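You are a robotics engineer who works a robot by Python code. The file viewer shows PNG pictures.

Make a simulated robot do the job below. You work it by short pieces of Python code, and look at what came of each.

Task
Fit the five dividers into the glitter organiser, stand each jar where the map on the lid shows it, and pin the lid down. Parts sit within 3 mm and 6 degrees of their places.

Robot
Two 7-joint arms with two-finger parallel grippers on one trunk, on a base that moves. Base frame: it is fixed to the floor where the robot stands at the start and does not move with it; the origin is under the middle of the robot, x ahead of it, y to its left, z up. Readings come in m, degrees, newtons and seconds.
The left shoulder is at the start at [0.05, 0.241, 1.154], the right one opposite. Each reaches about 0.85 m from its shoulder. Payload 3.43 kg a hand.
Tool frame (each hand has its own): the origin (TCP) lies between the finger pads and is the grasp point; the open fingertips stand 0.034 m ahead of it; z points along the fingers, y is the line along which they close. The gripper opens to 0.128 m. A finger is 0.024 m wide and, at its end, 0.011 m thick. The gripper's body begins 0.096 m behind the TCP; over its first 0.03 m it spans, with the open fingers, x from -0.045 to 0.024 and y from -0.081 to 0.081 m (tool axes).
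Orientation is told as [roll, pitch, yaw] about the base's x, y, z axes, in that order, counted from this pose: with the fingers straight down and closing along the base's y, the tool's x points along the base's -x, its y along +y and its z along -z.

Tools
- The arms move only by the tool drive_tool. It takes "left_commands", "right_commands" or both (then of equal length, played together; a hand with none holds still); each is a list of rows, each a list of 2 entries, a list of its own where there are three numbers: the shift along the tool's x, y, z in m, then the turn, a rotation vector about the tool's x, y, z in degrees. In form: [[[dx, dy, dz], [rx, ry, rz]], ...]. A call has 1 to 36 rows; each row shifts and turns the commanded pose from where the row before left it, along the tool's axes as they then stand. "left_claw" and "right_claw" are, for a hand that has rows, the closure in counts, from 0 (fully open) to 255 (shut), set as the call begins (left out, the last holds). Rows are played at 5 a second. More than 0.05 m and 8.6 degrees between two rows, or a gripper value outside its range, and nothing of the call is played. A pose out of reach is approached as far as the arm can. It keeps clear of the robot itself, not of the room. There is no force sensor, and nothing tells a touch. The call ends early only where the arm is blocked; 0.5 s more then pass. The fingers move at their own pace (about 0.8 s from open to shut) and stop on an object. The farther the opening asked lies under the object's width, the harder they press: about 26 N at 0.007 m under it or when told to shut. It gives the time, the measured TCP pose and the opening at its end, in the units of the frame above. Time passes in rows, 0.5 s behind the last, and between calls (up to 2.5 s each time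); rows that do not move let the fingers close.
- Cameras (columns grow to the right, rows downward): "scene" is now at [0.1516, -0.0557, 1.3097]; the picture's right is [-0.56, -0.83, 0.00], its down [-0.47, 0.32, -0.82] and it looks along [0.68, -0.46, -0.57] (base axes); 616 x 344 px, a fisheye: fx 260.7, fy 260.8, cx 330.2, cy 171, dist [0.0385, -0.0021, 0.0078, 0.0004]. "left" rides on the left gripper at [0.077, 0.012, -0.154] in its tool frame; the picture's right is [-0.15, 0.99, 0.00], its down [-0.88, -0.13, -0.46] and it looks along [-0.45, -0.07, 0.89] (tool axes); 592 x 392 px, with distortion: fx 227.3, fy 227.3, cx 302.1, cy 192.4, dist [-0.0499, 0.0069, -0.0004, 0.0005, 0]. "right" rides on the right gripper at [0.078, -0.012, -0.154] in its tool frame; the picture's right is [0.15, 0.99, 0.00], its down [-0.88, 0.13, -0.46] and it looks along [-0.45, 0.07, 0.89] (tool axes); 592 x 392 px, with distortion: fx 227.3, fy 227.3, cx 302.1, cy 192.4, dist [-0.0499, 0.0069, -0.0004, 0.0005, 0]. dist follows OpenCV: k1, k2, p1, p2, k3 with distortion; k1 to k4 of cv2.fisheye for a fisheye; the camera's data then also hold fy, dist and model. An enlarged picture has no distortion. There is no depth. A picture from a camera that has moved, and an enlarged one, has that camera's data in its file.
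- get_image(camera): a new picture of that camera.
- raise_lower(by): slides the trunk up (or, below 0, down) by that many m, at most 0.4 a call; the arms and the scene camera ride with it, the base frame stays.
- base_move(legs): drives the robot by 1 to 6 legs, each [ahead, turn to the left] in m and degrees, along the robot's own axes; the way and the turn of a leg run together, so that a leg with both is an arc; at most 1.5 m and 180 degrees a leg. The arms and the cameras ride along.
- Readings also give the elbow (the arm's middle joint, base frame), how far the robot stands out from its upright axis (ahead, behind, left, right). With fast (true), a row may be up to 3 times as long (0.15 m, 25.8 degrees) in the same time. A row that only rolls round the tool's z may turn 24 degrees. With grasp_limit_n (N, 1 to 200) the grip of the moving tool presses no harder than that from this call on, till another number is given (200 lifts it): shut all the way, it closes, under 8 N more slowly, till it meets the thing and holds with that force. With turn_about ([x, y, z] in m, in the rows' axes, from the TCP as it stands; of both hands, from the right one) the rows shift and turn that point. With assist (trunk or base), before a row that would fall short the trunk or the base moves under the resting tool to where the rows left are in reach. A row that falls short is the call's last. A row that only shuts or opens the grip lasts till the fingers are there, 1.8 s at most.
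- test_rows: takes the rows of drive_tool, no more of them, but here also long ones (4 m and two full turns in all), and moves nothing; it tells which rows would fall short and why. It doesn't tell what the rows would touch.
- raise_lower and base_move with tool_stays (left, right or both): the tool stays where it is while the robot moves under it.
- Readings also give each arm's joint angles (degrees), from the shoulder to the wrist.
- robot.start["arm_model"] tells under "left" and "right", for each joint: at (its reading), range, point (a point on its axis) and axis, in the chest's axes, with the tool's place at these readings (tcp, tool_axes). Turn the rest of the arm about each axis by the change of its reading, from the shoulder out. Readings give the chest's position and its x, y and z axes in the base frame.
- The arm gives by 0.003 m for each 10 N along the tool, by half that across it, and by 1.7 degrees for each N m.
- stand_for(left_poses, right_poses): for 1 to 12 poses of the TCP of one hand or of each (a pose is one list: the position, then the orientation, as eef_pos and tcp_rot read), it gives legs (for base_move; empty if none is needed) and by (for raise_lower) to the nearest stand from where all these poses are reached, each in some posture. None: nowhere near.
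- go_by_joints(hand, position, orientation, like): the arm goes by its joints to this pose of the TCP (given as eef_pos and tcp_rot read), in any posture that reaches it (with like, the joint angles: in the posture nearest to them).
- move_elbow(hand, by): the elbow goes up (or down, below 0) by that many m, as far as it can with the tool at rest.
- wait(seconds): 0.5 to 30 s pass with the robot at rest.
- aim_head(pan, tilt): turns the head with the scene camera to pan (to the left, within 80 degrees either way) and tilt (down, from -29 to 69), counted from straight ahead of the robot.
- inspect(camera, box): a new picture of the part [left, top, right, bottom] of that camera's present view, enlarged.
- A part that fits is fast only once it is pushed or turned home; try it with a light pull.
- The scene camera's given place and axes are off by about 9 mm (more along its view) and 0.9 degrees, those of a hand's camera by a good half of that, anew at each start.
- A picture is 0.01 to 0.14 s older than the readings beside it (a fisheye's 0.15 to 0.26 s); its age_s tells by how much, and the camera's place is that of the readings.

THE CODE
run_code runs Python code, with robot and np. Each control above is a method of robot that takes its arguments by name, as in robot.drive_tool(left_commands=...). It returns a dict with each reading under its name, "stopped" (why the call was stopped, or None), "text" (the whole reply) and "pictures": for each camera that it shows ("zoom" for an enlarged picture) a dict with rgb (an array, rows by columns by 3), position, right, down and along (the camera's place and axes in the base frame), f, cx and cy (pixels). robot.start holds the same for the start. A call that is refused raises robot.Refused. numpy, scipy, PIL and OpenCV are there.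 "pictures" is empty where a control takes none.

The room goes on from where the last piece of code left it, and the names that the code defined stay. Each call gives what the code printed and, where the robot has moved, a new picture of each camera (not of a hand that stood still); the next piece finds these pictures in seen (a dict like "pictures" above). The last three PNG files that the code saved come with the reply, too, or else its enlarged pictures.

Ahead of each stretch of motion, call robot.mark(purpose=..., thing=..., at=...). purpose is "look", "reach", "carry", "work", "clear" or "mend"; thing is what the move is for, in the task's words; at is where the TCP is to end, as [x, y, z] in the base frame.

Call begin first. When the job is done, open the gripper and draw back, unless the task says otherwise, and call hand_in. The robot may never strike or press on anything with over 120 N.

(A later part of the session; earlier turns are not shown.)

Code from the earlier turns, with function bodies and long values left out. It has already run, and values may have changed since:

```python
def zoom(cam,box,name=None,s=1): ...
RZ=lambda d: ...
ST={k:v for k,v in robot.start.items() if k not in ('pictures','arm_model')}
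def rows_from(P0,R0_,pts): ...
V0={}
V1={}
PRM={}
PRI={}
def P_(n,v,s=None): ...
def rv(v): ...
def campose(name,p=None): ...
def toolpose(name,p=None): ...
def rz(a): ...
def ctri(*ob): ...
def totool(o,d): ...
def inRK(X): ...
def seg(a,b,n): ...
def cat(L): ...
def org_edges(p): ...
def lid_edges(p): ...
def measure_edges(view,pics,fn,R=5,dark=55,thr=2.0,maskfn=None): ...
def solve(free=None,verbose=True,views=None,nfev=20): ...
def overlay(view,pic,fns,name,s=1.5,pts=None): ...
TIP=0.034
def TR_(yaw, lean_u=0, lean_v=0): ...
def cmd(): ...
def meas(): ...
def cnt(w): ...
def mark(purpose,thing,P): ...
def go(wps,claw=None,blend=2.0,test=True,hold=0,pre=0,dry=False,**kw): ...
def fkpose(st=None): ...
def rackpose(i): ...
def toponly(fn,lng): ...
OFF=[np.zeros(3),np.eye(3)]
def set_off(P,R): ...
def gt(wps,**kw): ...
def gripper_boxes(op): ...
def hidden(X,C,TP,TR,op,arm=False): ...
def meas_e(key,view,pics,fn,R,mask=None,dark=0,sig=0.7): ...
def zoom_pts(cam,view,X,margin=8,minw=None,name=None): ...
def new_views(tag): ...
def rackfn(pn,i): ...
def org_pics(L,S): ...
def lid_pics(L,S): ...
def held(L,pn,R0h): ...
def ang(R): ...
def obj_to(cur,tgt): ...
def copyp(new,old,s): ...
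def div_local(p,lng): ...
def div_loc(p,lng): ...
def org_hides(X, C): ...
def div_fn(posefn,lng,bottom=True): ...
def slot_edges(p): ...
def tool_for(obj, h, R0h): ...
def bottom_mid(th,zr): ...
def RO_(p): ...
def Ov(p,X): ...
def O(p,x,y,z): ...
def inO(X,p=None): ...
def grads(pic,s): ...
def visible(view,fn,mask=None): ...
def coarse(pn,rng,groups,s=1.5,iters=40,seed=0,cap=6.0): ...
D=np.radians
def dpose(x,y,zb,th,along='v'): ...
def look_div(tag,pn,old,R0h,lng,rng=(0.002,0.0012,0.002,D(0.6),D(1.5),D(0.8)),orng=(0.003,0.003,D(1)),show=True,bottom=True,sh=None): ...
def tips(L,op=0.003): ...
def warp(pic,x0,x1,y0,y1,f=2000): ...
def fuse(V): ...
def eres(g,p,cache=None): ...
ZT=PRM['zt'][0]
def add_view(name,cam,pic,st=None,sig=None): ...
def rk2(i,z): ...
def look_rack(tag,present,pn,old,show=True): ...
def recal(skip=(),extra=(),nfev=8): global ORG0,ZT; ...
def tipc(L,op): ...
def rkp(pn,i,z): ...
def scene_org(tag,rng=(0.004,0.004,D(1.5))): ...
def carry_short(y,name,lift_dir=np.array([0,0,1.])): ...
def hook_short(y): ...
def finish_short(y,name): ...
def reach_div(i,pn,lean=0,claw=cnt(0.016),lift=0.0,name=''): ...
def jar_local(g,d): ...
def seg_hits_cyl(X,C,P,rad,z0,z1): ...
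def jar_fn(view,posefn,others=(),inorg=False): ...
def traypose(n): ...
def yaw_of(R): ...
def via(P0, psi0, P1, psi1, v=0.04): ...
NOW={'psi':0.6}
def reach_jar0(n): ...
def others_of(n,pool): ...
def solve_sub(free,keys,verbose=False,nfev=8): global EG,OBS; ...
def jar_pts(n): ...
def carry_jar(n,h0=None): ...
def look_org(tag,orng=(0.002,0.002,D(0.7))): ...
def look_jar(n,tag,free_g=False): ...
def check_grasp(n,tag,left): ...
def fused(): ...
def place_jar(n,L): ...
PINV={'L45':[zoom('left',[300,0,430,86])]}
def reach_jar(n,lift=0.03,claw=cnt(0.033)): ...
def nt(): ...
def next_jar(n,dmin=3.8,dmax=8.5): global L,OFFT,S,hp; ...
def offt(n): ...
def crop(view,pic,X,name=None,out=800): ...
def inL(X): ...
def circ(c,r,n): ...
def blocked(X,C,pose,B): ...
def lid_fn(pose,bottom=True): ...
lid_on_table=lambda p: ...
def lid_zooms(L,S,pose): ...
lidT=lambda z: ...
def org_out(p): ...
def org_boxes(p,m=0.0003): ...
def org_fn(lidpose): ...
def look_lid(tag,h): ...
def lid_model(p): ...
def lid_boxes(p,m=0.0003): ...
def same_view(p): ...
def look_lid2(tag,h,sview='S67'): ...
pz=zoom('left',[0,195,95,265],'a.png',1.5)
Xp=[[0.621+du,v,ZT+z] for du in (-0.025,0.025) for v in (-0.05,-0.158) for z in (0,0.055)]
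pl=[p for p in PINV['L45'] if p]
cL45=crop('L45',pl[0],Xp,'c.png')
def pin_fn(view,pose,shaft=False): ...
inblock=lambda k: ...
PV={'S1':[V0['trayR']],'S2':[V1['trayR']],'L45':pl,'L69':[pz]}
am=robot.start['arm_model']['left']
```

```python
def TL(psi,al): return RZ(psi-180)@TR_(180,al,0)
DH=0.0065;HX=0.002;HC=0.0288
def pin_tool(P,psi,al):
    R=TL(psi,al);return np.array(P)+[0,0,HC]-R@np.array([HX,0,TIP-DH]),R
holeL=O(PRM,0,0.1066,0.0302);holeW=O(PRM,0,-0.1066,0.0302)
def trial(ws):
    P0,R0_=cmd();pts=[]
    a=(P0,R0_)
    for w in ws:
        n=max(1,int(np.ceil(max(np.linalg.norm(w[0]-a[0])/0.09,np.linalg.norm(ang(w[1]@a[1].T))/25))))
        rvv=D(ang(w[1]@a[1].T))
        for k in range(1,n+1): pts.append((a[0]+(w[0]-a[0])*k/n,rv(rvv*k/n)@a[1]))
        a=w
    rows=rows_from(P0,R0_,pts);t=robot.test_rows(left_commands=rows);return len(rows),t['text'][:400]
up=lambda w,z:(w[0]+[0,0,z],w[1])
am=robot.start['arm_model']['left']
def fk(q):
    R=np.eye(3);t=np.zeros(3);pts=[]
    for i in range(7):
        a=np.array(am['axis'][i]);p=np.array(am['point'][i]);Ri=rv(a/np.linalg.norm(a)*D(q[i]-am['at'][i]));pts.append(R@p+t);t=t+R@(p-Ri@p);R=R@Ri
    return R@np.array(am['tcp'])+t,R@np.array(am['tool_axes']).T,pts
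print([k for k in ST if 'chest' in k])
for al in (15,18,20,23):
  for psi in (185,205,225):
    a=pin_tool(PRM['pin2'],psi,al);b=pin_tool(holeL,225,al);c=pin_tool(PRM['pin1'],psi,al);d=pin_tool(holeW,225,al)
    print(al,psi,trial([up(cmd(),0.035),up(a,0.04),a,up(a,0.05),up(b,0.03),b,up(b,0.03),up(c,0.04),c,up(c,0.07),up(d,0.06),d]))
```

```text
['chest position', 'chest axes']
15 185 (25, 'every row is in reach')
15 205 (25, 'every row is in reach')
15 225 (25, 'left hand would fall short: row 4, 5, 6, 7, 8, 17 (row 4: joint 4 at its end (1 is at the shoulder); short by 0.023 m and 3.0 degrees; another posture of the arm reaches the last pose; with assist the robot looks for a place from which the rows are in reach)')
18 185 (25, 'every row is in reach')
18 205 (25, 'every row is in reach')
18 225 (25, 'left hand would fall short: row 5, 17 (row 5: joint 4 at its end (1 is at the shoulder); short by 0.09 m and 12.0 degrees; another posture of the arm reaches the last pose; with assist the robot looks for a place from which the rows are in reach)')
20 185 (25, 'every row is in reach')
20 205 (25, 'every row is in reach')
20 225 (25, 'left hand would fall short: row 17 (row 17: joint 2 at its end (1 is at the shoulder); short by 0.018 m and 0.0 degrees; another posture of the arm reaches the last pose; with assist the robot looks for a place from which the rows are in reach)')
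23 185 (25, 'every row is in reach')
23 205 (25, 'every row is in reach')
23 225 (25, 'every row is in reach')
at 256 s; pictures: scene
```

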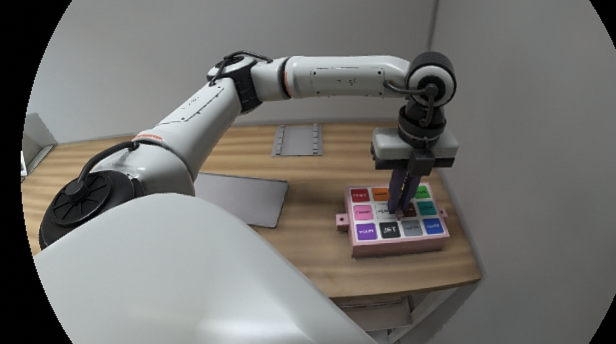

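```python
AL=20
Pc,Rc=cmd()
go([(Pc+[0,0,0.005],Rc,0.005)],blend=0.1)
G=pin_tool(PRM['pin2'],185,AL)
Pc,Rc=cmd();p0=Pc+OFF[0];R0t=OFF[1]@Rc
OFFP=np.array([0.001,0,0])
Gc=(G[0]-OFFP,G[1])
w=[(p0+[0,0,0.03],R0t,0.018),up(Gc,0.042)+(0.04,6),up(Gc,0.016)+(0.014,),Gc+(0.007,)]
mark('reach','first pin',G[0])
gt(w,claw=cnt(0.033),pre=1,blend=2.0,hold=2);NOW['psi']=185
def check_pin(k,tag):
    L='L'+tag;g=robot.get_image(camera='left')['pictures']['left'];add_view(L,'left',g,ST);seen['left']=g
    P=PRM['pin%d'%k];pic=zoom_pts('left',L,[P+[x,y,z] for x in (-0.02,0.02) for y in (-0.022,0.022) for z in (-0.005,0.036)],margin=4)
    pn='pt'+tag;P_(pn,P.copy(),[0.003,0.003,0.001]);pose=lambda p:(p[pn].copy(),np.eye(3));F=pin_fn(L,pose)
    coarse(pn,(0.003,0.003,0.002),[(L,[pic],F)],iters=20)
    for R_ in (6,4):
        meas_e((L,'pin'),L,[pic],F,R_,sig=1.2);solve_sub([pn],[(L,'pin')],verbose=R_==4)
    TP,TR=toolpose(L);h=TR.T@(PRM[pn]+[0,0,HC]-TP)
    print('pin moved',np.round((PRM[pn]-P)*1000,1),'head in tool',np.round(h*1000,1),'want',HX*1000,0,(TIP-DH)*1000,'tool-cmd',np.round((TP-cmd()[0])*1000,1))
    overlay(L,pic,[F],'a.png');return L,pn
L,pn=check_pin(2,nt())
zoom('scene',[330,172,455,272],'b.png',1.5)
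```

```text
t 256.9 rows 2 P [ 0.6723 -0.4721  0.9385] open 0.0111 m-c [-0.2  0.1 -0. ] [-0.42  0.09 -0.23] q [83, 46, -76, 109, -92, 100, 113] el [ 0.77 -0.19  1.12] cz 1.1505
t 261.5 rows 20 P [ 0.6254 -0.1255  0.9245] open 0.0335 m-c [ 0.7  0.7 -0.2] [-0.11  0.01  0.07] q [77, 126, -84, 140, -70, 88, 68] el [0.56 0.14 1.19] cz 1.1534
Traceback (most recent call last):
  File "code121", line 21, in <module>
    L,pn=check_pin(2,nt())
         ~~~~~~~~~^^^^^^^^
  File "code121", line 12, in check_pin
    L='L'+tag;g=robot.get_image(camera='left')['pictures']['left'];add_view(L,'left',g,ST);seen['left']=g
                                                                   ~~~~~~~~^^^^^^^^^^^^^^^
  File "code50", line 7, in add_view
    d['raw']=dict(TP=d['TP'],TR=d['TR'],C=d['C'],R=d['R']);fuse(d);fp,fr=fkpose(st)
                                                                         ~~~~~~^^^^
  File "code30", line 14, in fkpose
    st=st or ST; p,R,_,_=fk('left',st['left_joint angles']); A_=np.array(st['chest axes']).T
                         ~~^^^^^^^^^^^^^^^^^^^^^^^^^^^^^^^^
TypeError: fk() takes 1 positional argument but 2 were given
at 262 s; pictures: scene, left
```

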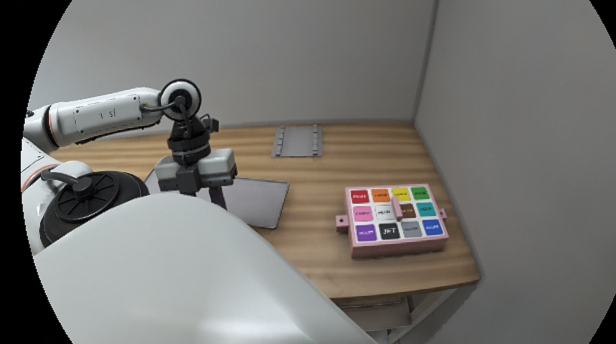

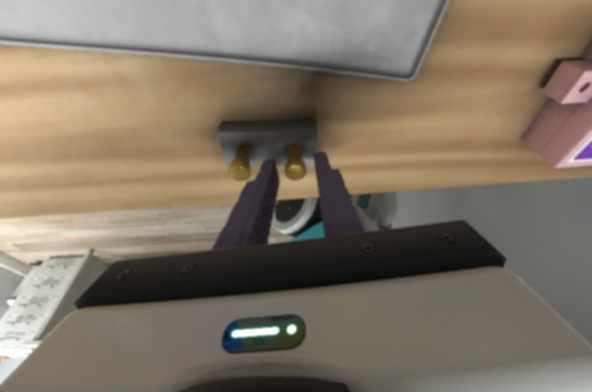

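```python
import linecache, ast
srcs={k:''.join(v[2]) for k,v in linecache.cache.items() if k.startswith('code') and len(v)>2}
print(len(srcs))
defs={}
for k in sorted(srcs,key=lambda s:int(s[4:])):
    try: t=ast.parse(srcs[k])
    except Exception: continue
    for n in t.body:
        if isinstance(n,ast.FunctionDef): defs.setdefault(n.name,[]).append((k,ast.get_source_segment(srcs[k],n)))
for nme,l in defs.items():
    if int(l[-1][0][4:])>=99 and int(l[0][0][4:])<99: print(nme,[k for k,_ in l])
for k,s in defs['fk']: print(k);print(s)
```

```text
123
fk ['code8', 'code120']
crop ['code42', 'code105']
code8
code120
at 262 s; pictures: none, as the robot has not moved
```

```python
exec(defs['fk'][0][1])
L,pn=check_pin(2,nt())
zoom('scene',[330,172,455,272],'b.png',1.5)
```

```text
('L71', 'pin') 55 med 0.16 out 1 | 
pin moved [ 0.6  0.4 -0.1] head in tool [ 1.9 -0.3 26. ] want 2.0 0 27.500000000000004 tool-cmd [ 1.5  0.2 -1. ]
at 262 s; pictures: a.png, b.png
```

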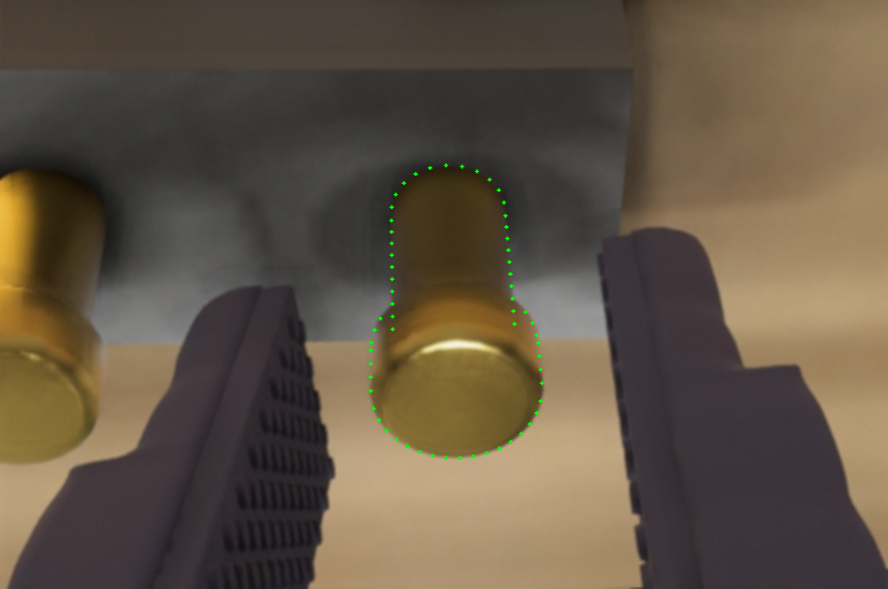

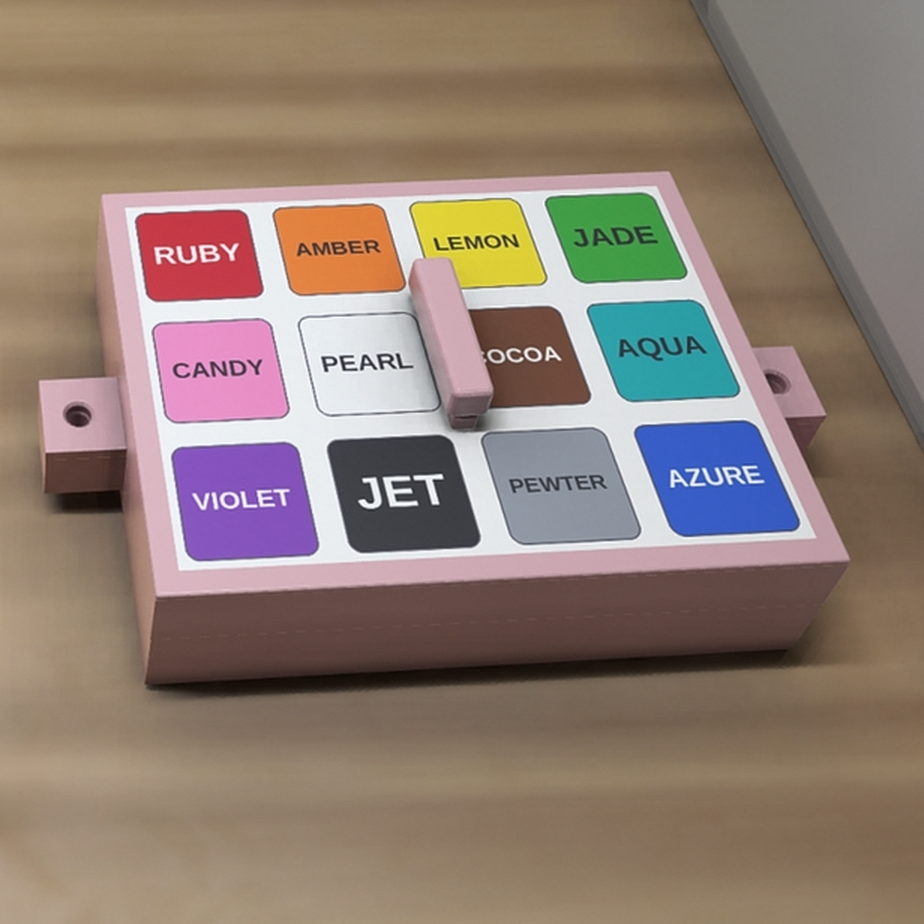

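```python
TP,TR=toolpose(L);hP=np.r_[TR.T@(PRM[pn]-TP),0,0,0];R0P=TL(185,AL).T;hP[1]=0;print(hP)
def pin_target(hole,z,psi): return (np.array(hole)+[0,0,z],RZ(psi-185))
hov=tool_for(pin_target(holeL,0.025,220),hP,R0P)
Pc,Rc=cmd();p0=Pc+OFF[0];R0t=OFF[1]@Rc
w=[(p0+[0,0,0.022],R0t,0.008),(p0+[0,0,0.048],R0t,0.02),up(hov,0.016)+(0.04,6),hov+(0.008,)]
mark('carry','first pin to the left ear',hov[0]-[0,0,0.025])
gt(w,claw=255,pre=1,blend=1.5,hold=2);NOW['psi']=220
L,S=new_views(nt())
pn='hp'+L[1:];P_(pn,hP.copy(),[0.001,0.0006,0.001,D(0.7),D(3),D(0.01)]);hp=held(L,pn,R0P)
def pin_zooms(L,S,hp,hole):
    P,R=hp(PRM);X=[P+[x,y,z] for x in (-0.011,0.011) for y in (-0.011,0.011) for z in (-0.02,0.035)]+[hole+[x,y,0] for x in (-0.014,0.014) for y in (-0.014,0.014)]
    return zoom_pts('left',L,X,margin=4,name='a.png'),zoom_pts('scene',S,X,margin=3,name='b.png')
zl,zs=pin_zooms(L,S,hp,holeL)
```

```text
[0.0117 0.     0.0531 0.     0.     0.    ]
t 265.5 rows 17 P [ 0.6774 -0.3622  0.9607] open 0.0173 m-c [ 0.2 -0.8  1. ] [-0.39  0.23 -0.1 ] q [73, 80, -66, 124, -74, 84, 134] el [ 0.74 -0.01  1.14] cz 1.1537
at 266 s; pictures: scene, left, a.png, b.png
```

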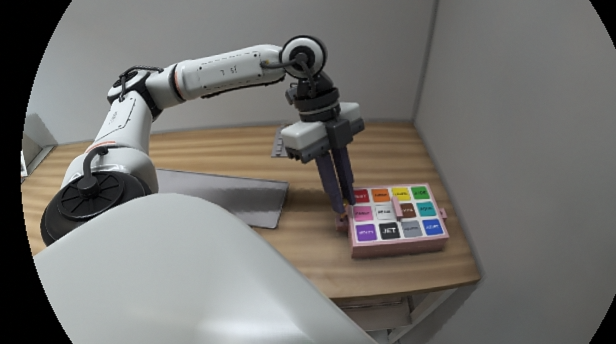

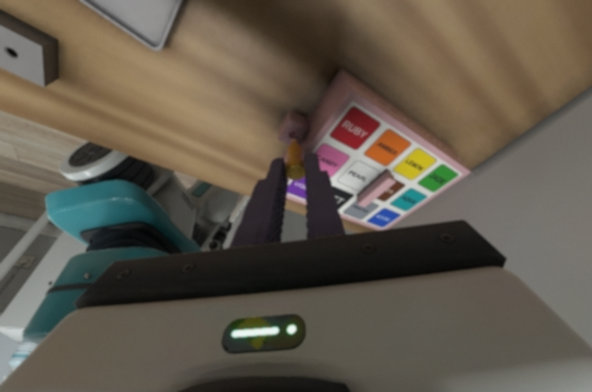

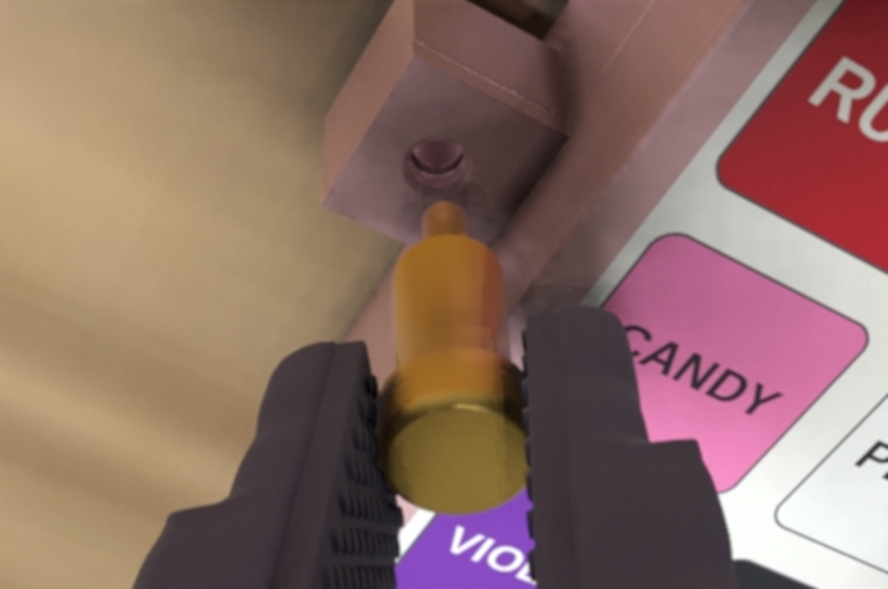

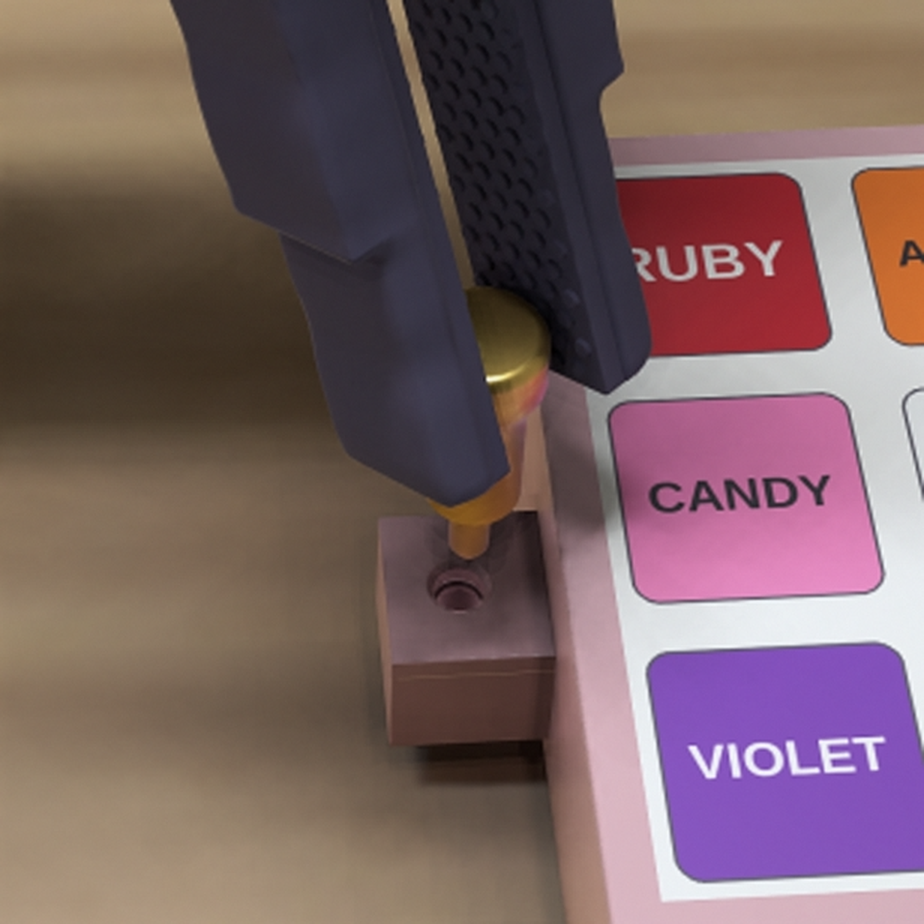

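```python
P_('lidp',[PRM['org'][0],PRM['org'][1],PRM['org'][2]+np.pi/2,ZT+0.0278],[0.005,0.005,0.03,0.0005])
lid_on=lambda p:(np.array([p['lidp'][0],p['lidp'][1],p['lidp'][3]]),rz(p['lidp'][2]))
FLD=lid_fn(lid_on,bottom=False)
def hole_of(p,s):
    P,R=lid_on(p);return P+R@[s*p['lg'][8],0,p['lg'][7]]
def fit_lid(L,S,extra_l=[],extra_s=[],rng=(0.003,0.003,D(1.0),0)):
    lp,sp=lid_zooms(L,S,lid_on);l0=PRM['lidp'].copy()
    coarse('lidp',rng,[(L,lp,FLD),(S,sp,FLD)],iters=15)
    for R_ in (5,3,3):
        meas_e((L,'l'),L,lp+extra_l,FLD,R_+2);meas_e((S,'l'),S,sp+extra_s,FLD,R_)
        solve_sub(['lidp','view_'+L,'view_'+S],[(L,'l'),(S,'l')],verbose=R_==3)
    print('lid',PRM['lidp'],'moved',np.round((PRM['lidp']-l0)*[1000,1000,57.3,1000],2),np.round(PRM['view_'+L]*1000,1),np.round(PRM['view_'+S]*1000,1))
    return lp,sp
lp,sp=fit_lid(L,S)
X,e=ctri((L,zl,(438,165)),(S,zs,(460,586)));print('hole tri',np.round((X-hole_of(PRM,1))*1000,2),e)
X,e=ctri((L,zl,(443,212)),(S,zs,(469,550)));print('tip tri',np.round((X-hole_of(PRM,1))*1000,2),e)
P,R=hp(PRM);print('shoulder model',np.round((P-hole_of(PRM,1))*1000,2))
PRM['pg'][6]=0.015
hc=lambda s:circ(hole_of(PRM,s),0.0047,24)[0]
overlay(L,zl,[pin_fn(L,hp,True),FLD,hc(1)],'a.png');overlay(S,zs,[pin_fn(S,hp,True),FLD,hc(1)],'b.png')
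```

```text
('L72', 'l') 90 med 0.52 out 17 | ('S72', 'l') 131 med 0.41 out 14 | 
('L72', 'l') 90 med 0.52 out 17 | ('S72', 'l') 131 med 0.41 out 14 | 
lid [ 0.6721 -0.4723  1.5779  0.8788] moved [-1.05  0.17 -0.18 -0.13] [ 0.3  0.1  0.1  0.4  0.6 -0.2] [-1.5 -0.4 -0.2  1.1 -2.1 -0.2]
hole tri [ 0.19 -0.09 -0.53] [0.1244 0.1244]
tip tri [-0.39 -0.96  9.15] [0.1812 0.1812]
shoulder model [ 0.68 -0.52 25.55]
at 266 s; pictures: a.png, b.png
```

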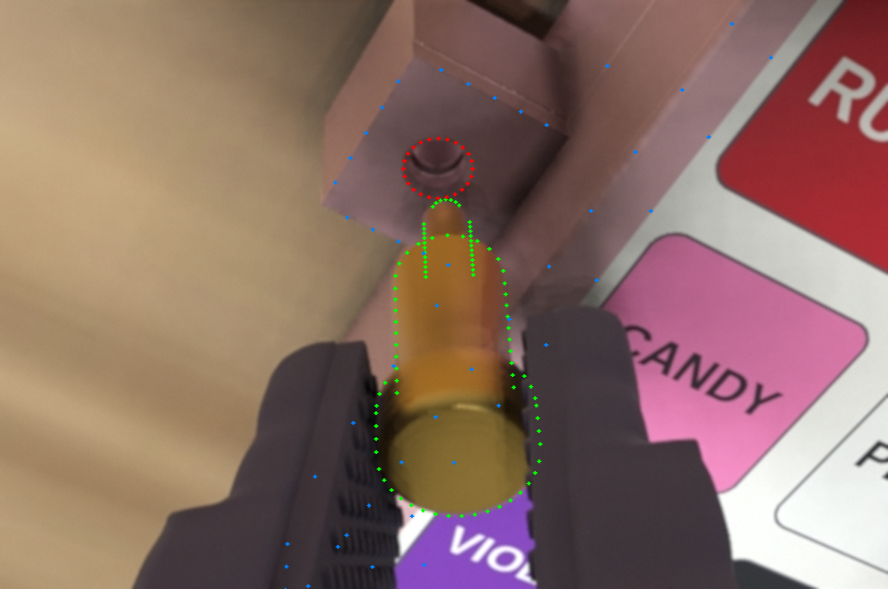

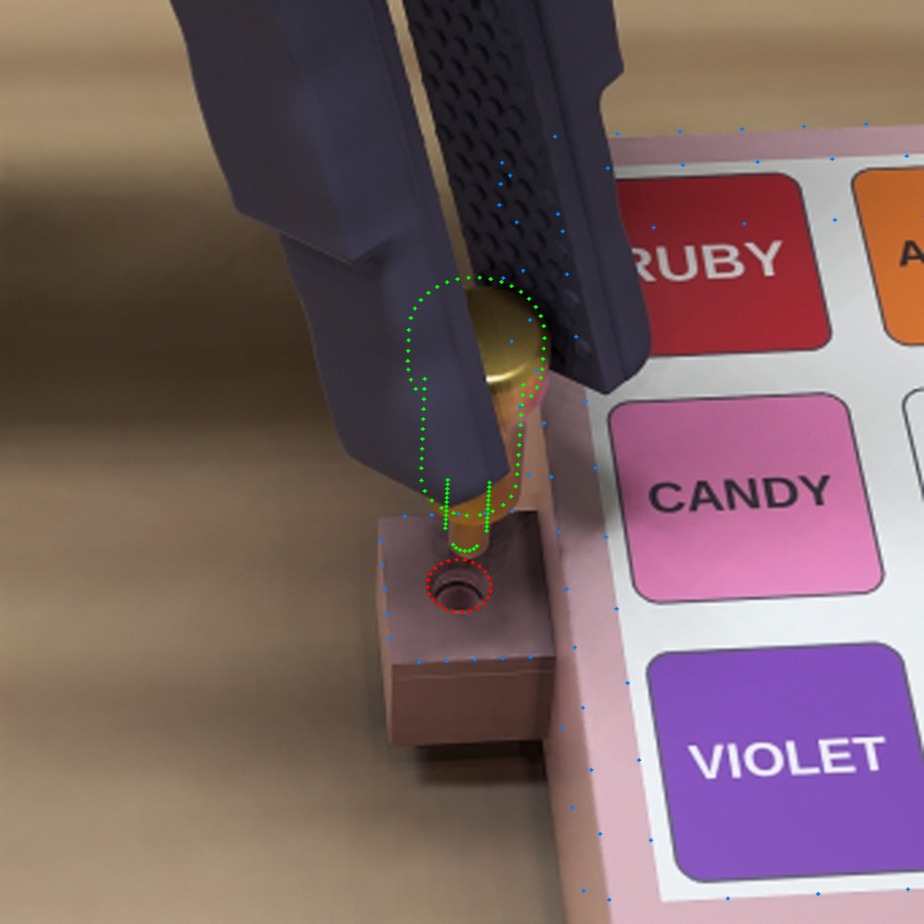

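```python
def tip_zooms(L,S,hp,hole):
    P,R=hp(PRM);X=[P+[x,y,z] for x in (-0.008,0.008) for y in (-0.008,0.008) for z in (-0.016,0.002)]+[hole+[x,y,0] for x in (-0.007,0.007) for y in (-0.007,0.007)]
    return zoom_pts('left',L,X,margin=3,minw=70),zoom_pts('scene',S,X,margin=2,minw=30)
tl,ts=tip_zooms(L,S,hp,hole_of(PRM,1))
PRI[pn]=(PRI[pn][0],np.array([0.002,0.0008,0.002,D(1),D(3),D(0.01)]))
PRM['pg'][5]=0.00275
pg0=PRM['pg'].copy();PRI['pg']=(pg0,np.array([0.0001,0.0001,0.0001,0.0001,0.0001,0.0005,0.003]))
FPL,FPS=pin_fn(L,hp,True),pin_fn(S,hp,True)
print(coarse(pn,(0.002,0.001,0.002,D(1),D(3),0),[(L,[zl],FPL),(S,[zs],FPS)],iters=25),PRM[pn])
for R_ in (6,4,3):
    meas_e((L,'p'),L,[zl],FPL,R_,sig=1.0);meas_e((S,'p'),S,[zs],FPS,R_,sig=1.0)
    solve_sub([pn,'pg','ptip'],[(L,'p'),(S,'p')],verbose=True)
def pin_report(hp,s):
    P,R=hp(PRM);H=hole_of(PRM,s);tip=P-R[:,2]*PRM['pg'][6]
    print('tip rel hole',np.round((tip-H)*1000,2),'shoulder',np.round((P-H)*1000,2),'tilt deg',np.round(np.degrees(R[:2,2]),2))
print(PRM['pg']*1000,PRM['ptip'],PRM[pn]*([1000]*3+[57.3]*3));pin_report(hp,1)
overlay(L,tl,[FPL,hc(1)],'a.png');overlay(S,ts,[FPS,hc(1)],'b.png');overlay(S,zs,[FPS,hc(1)],'c.png')
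```

```text
(np.float64(-202.91262055803617), np.float64(-164.49873092005515)) [ 0.0113 -0.0002  0.0546  0.0084  0.0064  0.    ]
('L72', 'p') 49 med 0.27 out 3 | ('S72', 'p') 38 med 0.39 out 1 | 
('L72', 'p') 49 med 0.29 out 1 | ('S72', 'p') 37 med 0.4 out 0 | 
('L72', 'p') 49 med 0.26 out 1 | ('S72', 'p') 37 med 0.41 out 0 | 
[ 6.9057 23.6864  9.3699 33.956   1.8005  2.9454 13.7791] [0.0004] [11.3547 -0.2553 54.5759  0.5903  0.3152 -0.    ]
tip rel hole [-0.26 -0.8  10.51] shoulder [-0.16 -0.89 24.28] tilt deg [ 0.43 -0.41]
at 266 s; pictures: a.png, b.png, c.png
```

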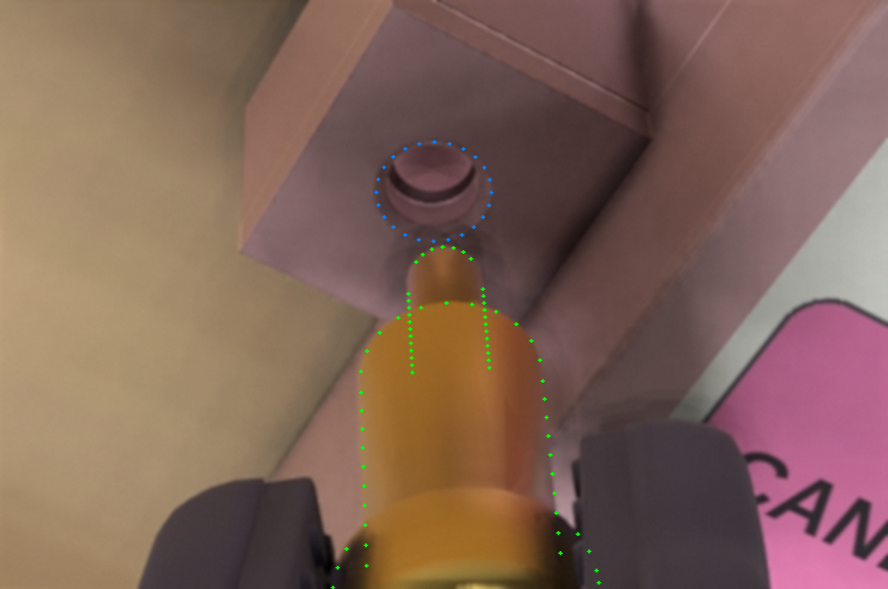

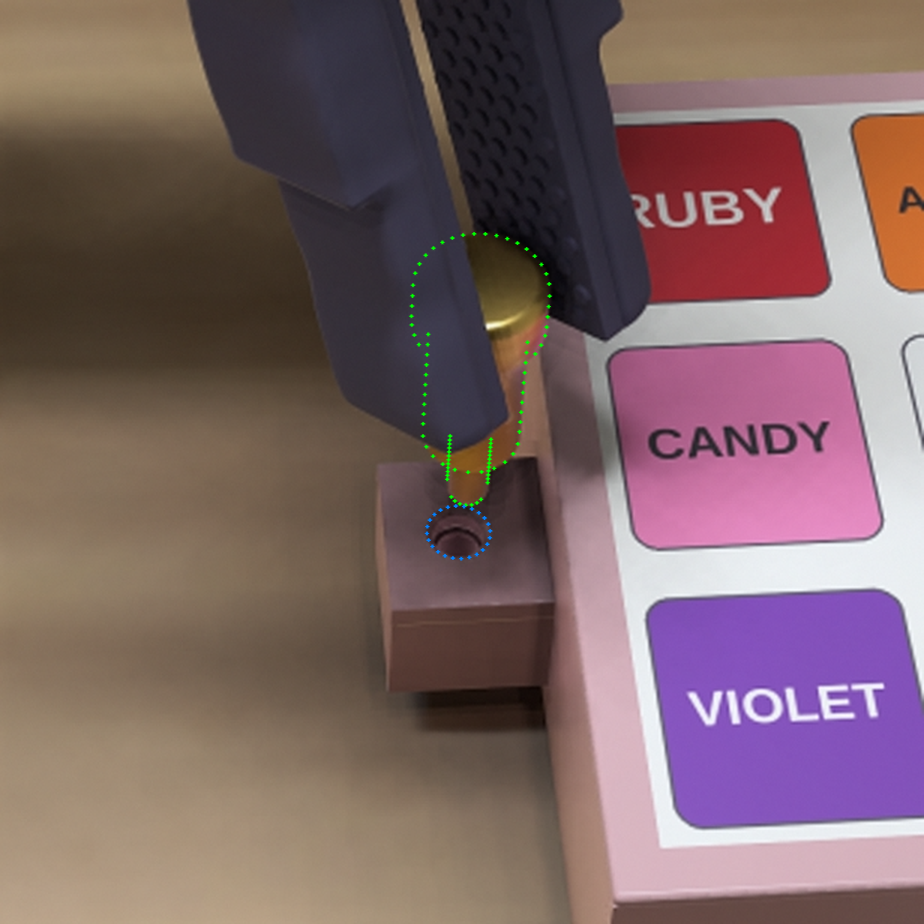

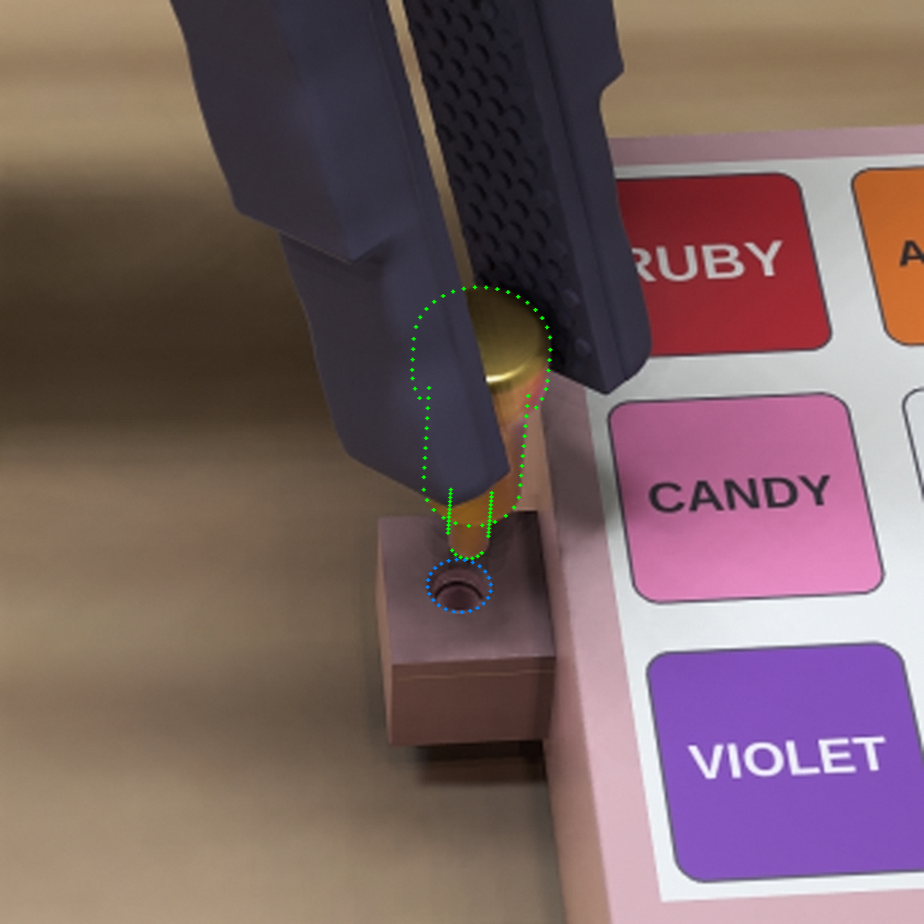

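```python
def pin_to(hp,s,z,d=(0,0)):
    P,R=hp(PRM);ax=np.cross(R[:,2],[0,0,1.]);Rt=rv(ax)@R
    return obj_to((P,R),(hole_of(PRM,s)+[d[0],d[1],z],Rt))
def look_pin(tag,h,s,shaft=True,rng=(0.001,0.0005,0.001,D(0.5),D(1.5),0),lrng=(0.001,0.001,D(0.3),0)):
    L,S=new_views(tag);pn='hp'+tag;P_(pn,h.copy(),[0.001,0.0005,0.001,D(0.7),D(2),D(0.01)]);hp=held(L,pn,R0P)
    zl,zs=pin_zooms(L,S,hp,hole_of(PRM,s));tl,ts=tip_zooms(L,S,hp,hole_of(PRM,s))
    fit_lid(L,S,rng=lrng)
    FPL,FPS=pin_fn(L,hp,shaft),pin_fn(S,hp,shaft)
    for F in (FPL,FPS):
        F.mask=(lambda m:lambda i,X,C:m(i,X,C) and X[2]>hole_of(PRM,s)[2]+0.0002 and not blocked(X,C,lid_on(PRM),lid_boxes(PRM,-0.0004)))(F.mask)
    coarse(pn,rng,[(L,[zl],FPL),(S,[zs],FPS)],iters=15)
    for R_ in (4,3):
        meas_e((L,'p'),L,[zl],FPL,R_,sig=1.0);meas_e((S,'p'),S,[zs],FPS,R_,sig=1.0)
        solve_sub([pn],[(L,'p'),(S,'p')],verbose=R_==3)
    print('pin in hand',np.round(PRM[pn]*([1000]*3+[57.3]*3),2),'tool-cmd',np.round((toolpose(L)[0]-cmd()[0])*1000,1));pin_report(hp,s)
    overlay(L,tl,[FPL,hc(s)],'a.png');overlay(S,ts,[FPS,hc(s)],'b.png')
    return hp,L,S,pn
go([pin_to(hp,1,0.0175)+(0.0025,0.5)],blend=0.5,hold=2)
hp,L,S,pn=look_pin(nt(),PRM[pn],1)
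```

```text
t 266.8 rows 6 P [ 0.6788 -0.3602  0.9527] open 0.0173 m-c [ 2.  -0.1 -0.3] [-0.01  0.25 -0.1 ] q [72, 81, -66, 124, -75, 82, 133] el [ 0.73 -0.01  1.14] cz 1.1537
('L73', 'l') 83 med 0.5 out 17 | ('S73', 'l') 128 med 0.36 out 12 | 
('L73', 'l') 83 med 0.5 out 17 | ('S73', 'l') 128 med 0.36 out 12 | 
lid [ 0.6723 -0.4726  1.578   0.8786] moved [ 0.21 -0.33  0.01 -0.26] [ 0.2  0.2  0.2 -0.3  0.5 -0.2] [-1.  -0.9 -0.1  1.6 -1.6 -0.8]
('L73', 'p') 47 med 0.35 out 2 | ('S73', 'p') 37 med 0.62 out 2 | 
pin in hand [11.37 -0.21 54.55  0.48  0.45 -0.  ] tool-cmd [1.7 0.3 0.2]
tip rel hole [1.05 1.14 3.36] shoulder [ 0.99  1.05 17.14] tilt deg [-0.24 -0.37]
at 267 s; pictures: scene, left, a.png, b.png
```

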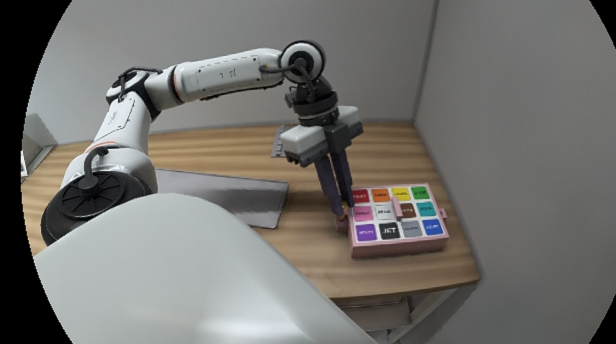

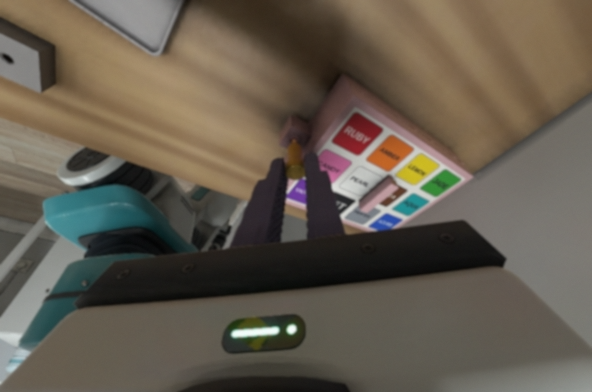

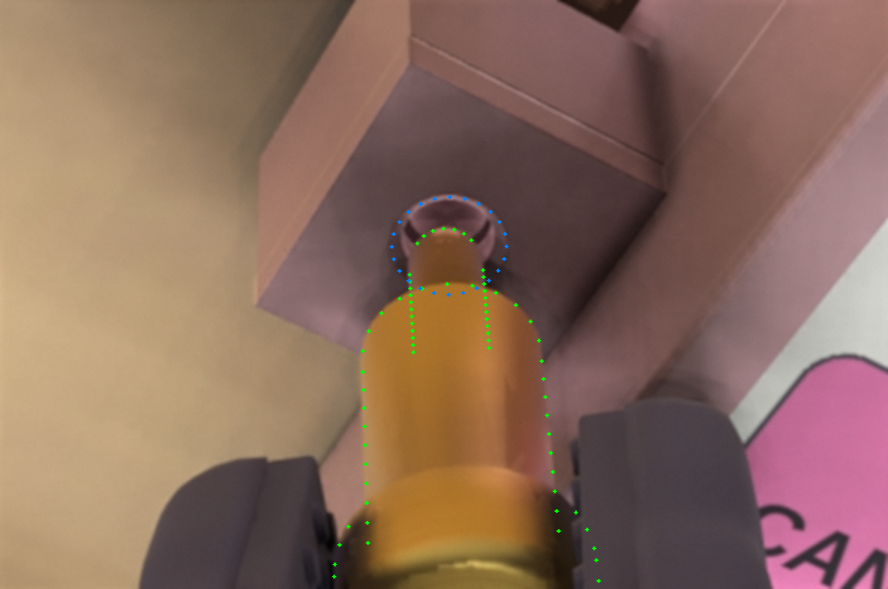

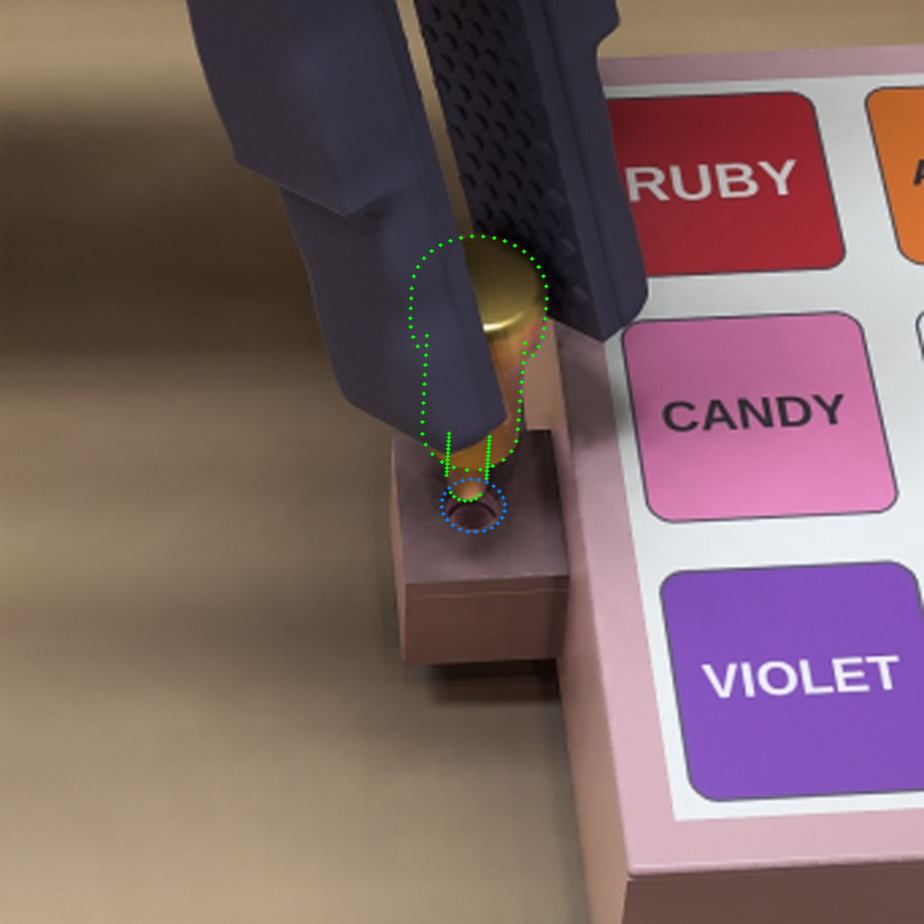

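```python
def pin_shift(hp,s,z,k=1.0):
    P,R=hp(PRM);H=hole_of(PRM,s);mid=P-R[:,2]*PRM['pg'][6]*0.8
    d=np.r_[k*(H-mid)[:2],H[2]+z-P[2]];Pc,Rc=cmd();return (Pc+d,Rc)
go([pin_shift(hp,1,0.0145)+(0.0015,)],blend=0.5,hold=2)
hp,L,S,pn=look_pin(nt(),PRM[pn],1)
```

```text
t 267.9 rows 5 P [ 0.6762 -0.3613  0.9515] open 0.0173 m-c [ 0.4 -0.1  1.2] [-0.01  0.25 -0.1 ] q [72, 81, -66, 124, -75, 82, 133] el [ 0.73 -0.01  1.14] cz 1.1537
('L74', 'l') 85 med 0.46 out 16 | ('S74', 'l') 126 med 0.34 out 15 | 
('L74', 'l') 85 med 0.48 out 14 | ('S74', 'l') 126 med 0.34 out 15 | 
lid [ 0.6716 -0.4726  1.5786  0.8788] moved [-0.68 -0.02  0.04  0.28] [ 0.3  0.2  0.  -0.   0.6 -0.3] [-1.7 -0.8  0.1  1.4 -1.5 -0.3]
('L74', 'p') 47 med 0.4 out 2 | ('S74', 'p') 33 med 0.29 out 0 | 
pin in hand [11.39 -0.24 54.41  0.37  0.37 -0.  ] tool-cmd [1.  0.4 1. ]
tip rel hole [0.   0.25 1.31] shoulder [-0.04  0.19 15.09] tilt deg [-0.16 -0.26]
at 268 s; pictures: scene, a.png, b.png
```

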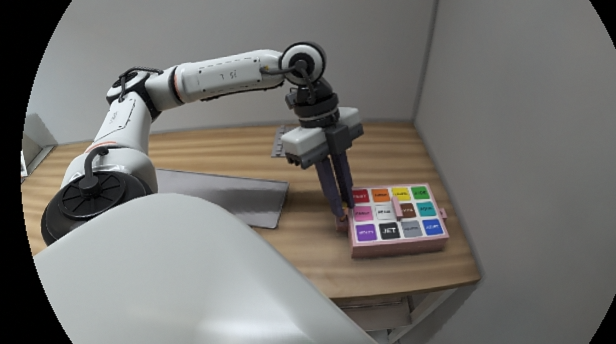

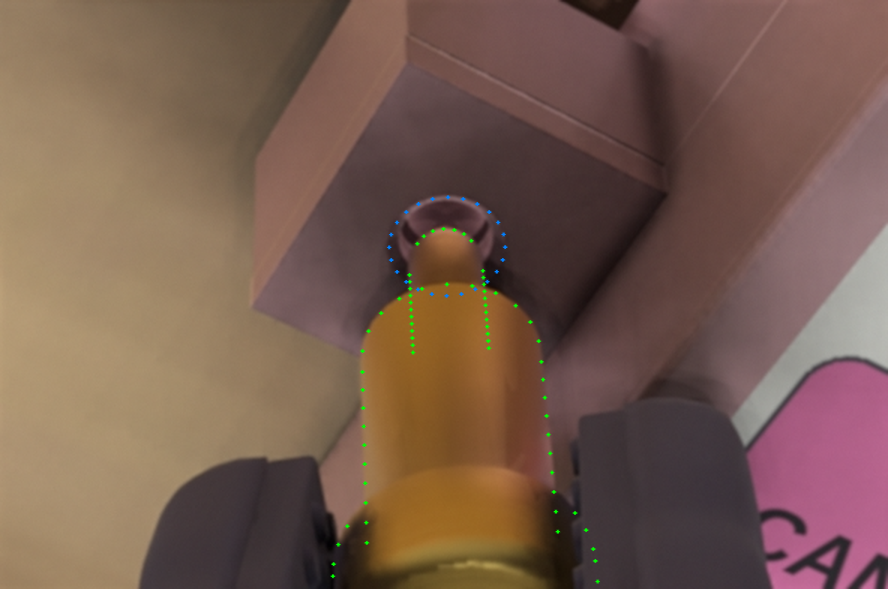

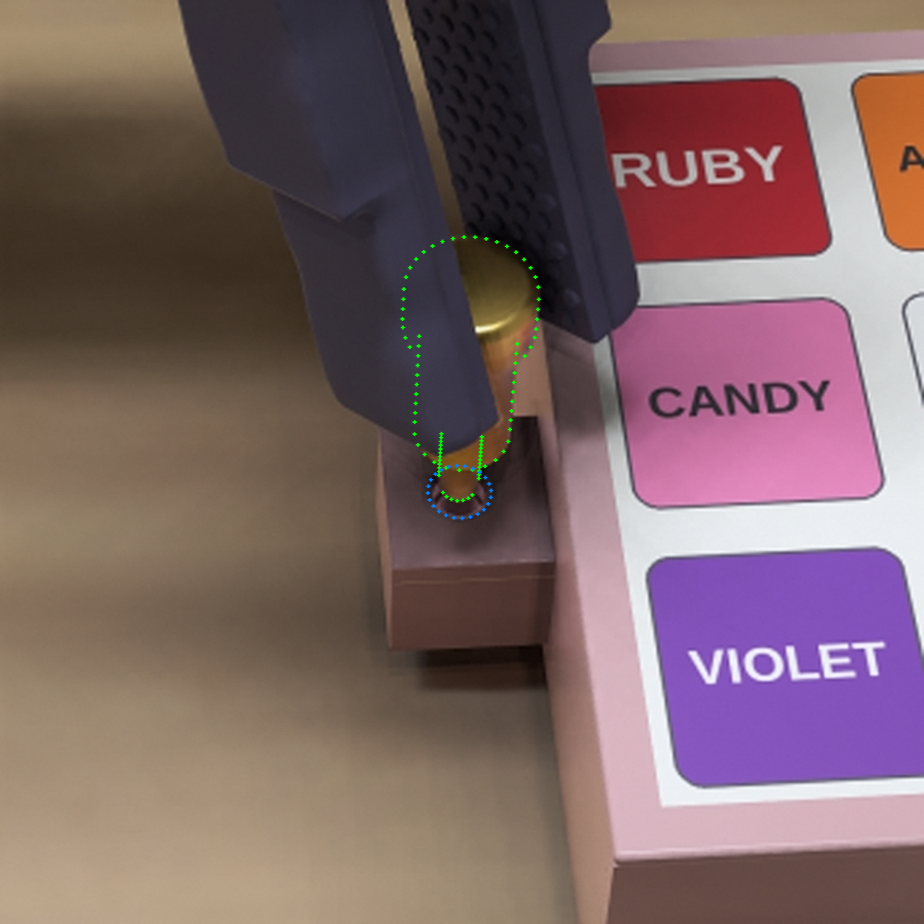

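```python
go([pin_shift(hp,1,0.007)+(0.002,)],blend=0.5,hold=2)
hp,L,S,pn=look_pin(nt(),PRM[pn],1,shaft=False,rng=(0.002,0.0005,0.002,D(0.7),D(4),0))
```

```text
t 269.4 rows 7 P [ 0.6765 -0.3618  0.9441] open 0.0173 m-c [ 0.7 -0.4  1.9] [-0.01  0.25 -0.2 ] q [71, 81, -67, 124, -76, 81, 133] el [ 0.74 -0.01  1.14] cz 1.1537
('L75', 'l') 81 med 0.46 out 15 | ('S75', 'l') 125 med 0.36 out 13 | 
('L75', 'l') 81 med 0.47 out 15 | ('S75', 'l') 125 med 0.36 out 13 | 
lid [ 0.672  -0.4728  1.5781  0.8787] moved [ 0.36 -0.16 -0.03 -0.12] [ 0.2  0.2  0.1 -0.3  0.8 -0.2] [-1.3 -0.9 -0.   1.5 -1.8 -0.8]
('L75', 'p') 35 med 0.35 out 2 | ('S75', 'p') 16 med 0.29 out 0 | 
pin in hand [11.64 -0.25 54.53  0.66  1.05 -0.  ] tool-cmd [1.6 0.2 2.2]
tip rel hole [ 0.4   0.27 -5.62] shoulder [0.27 0.05 8.15] tilt deg [-0.56 -0.91]
at 269 s; pictures: scene, left, a.png, b.png
```

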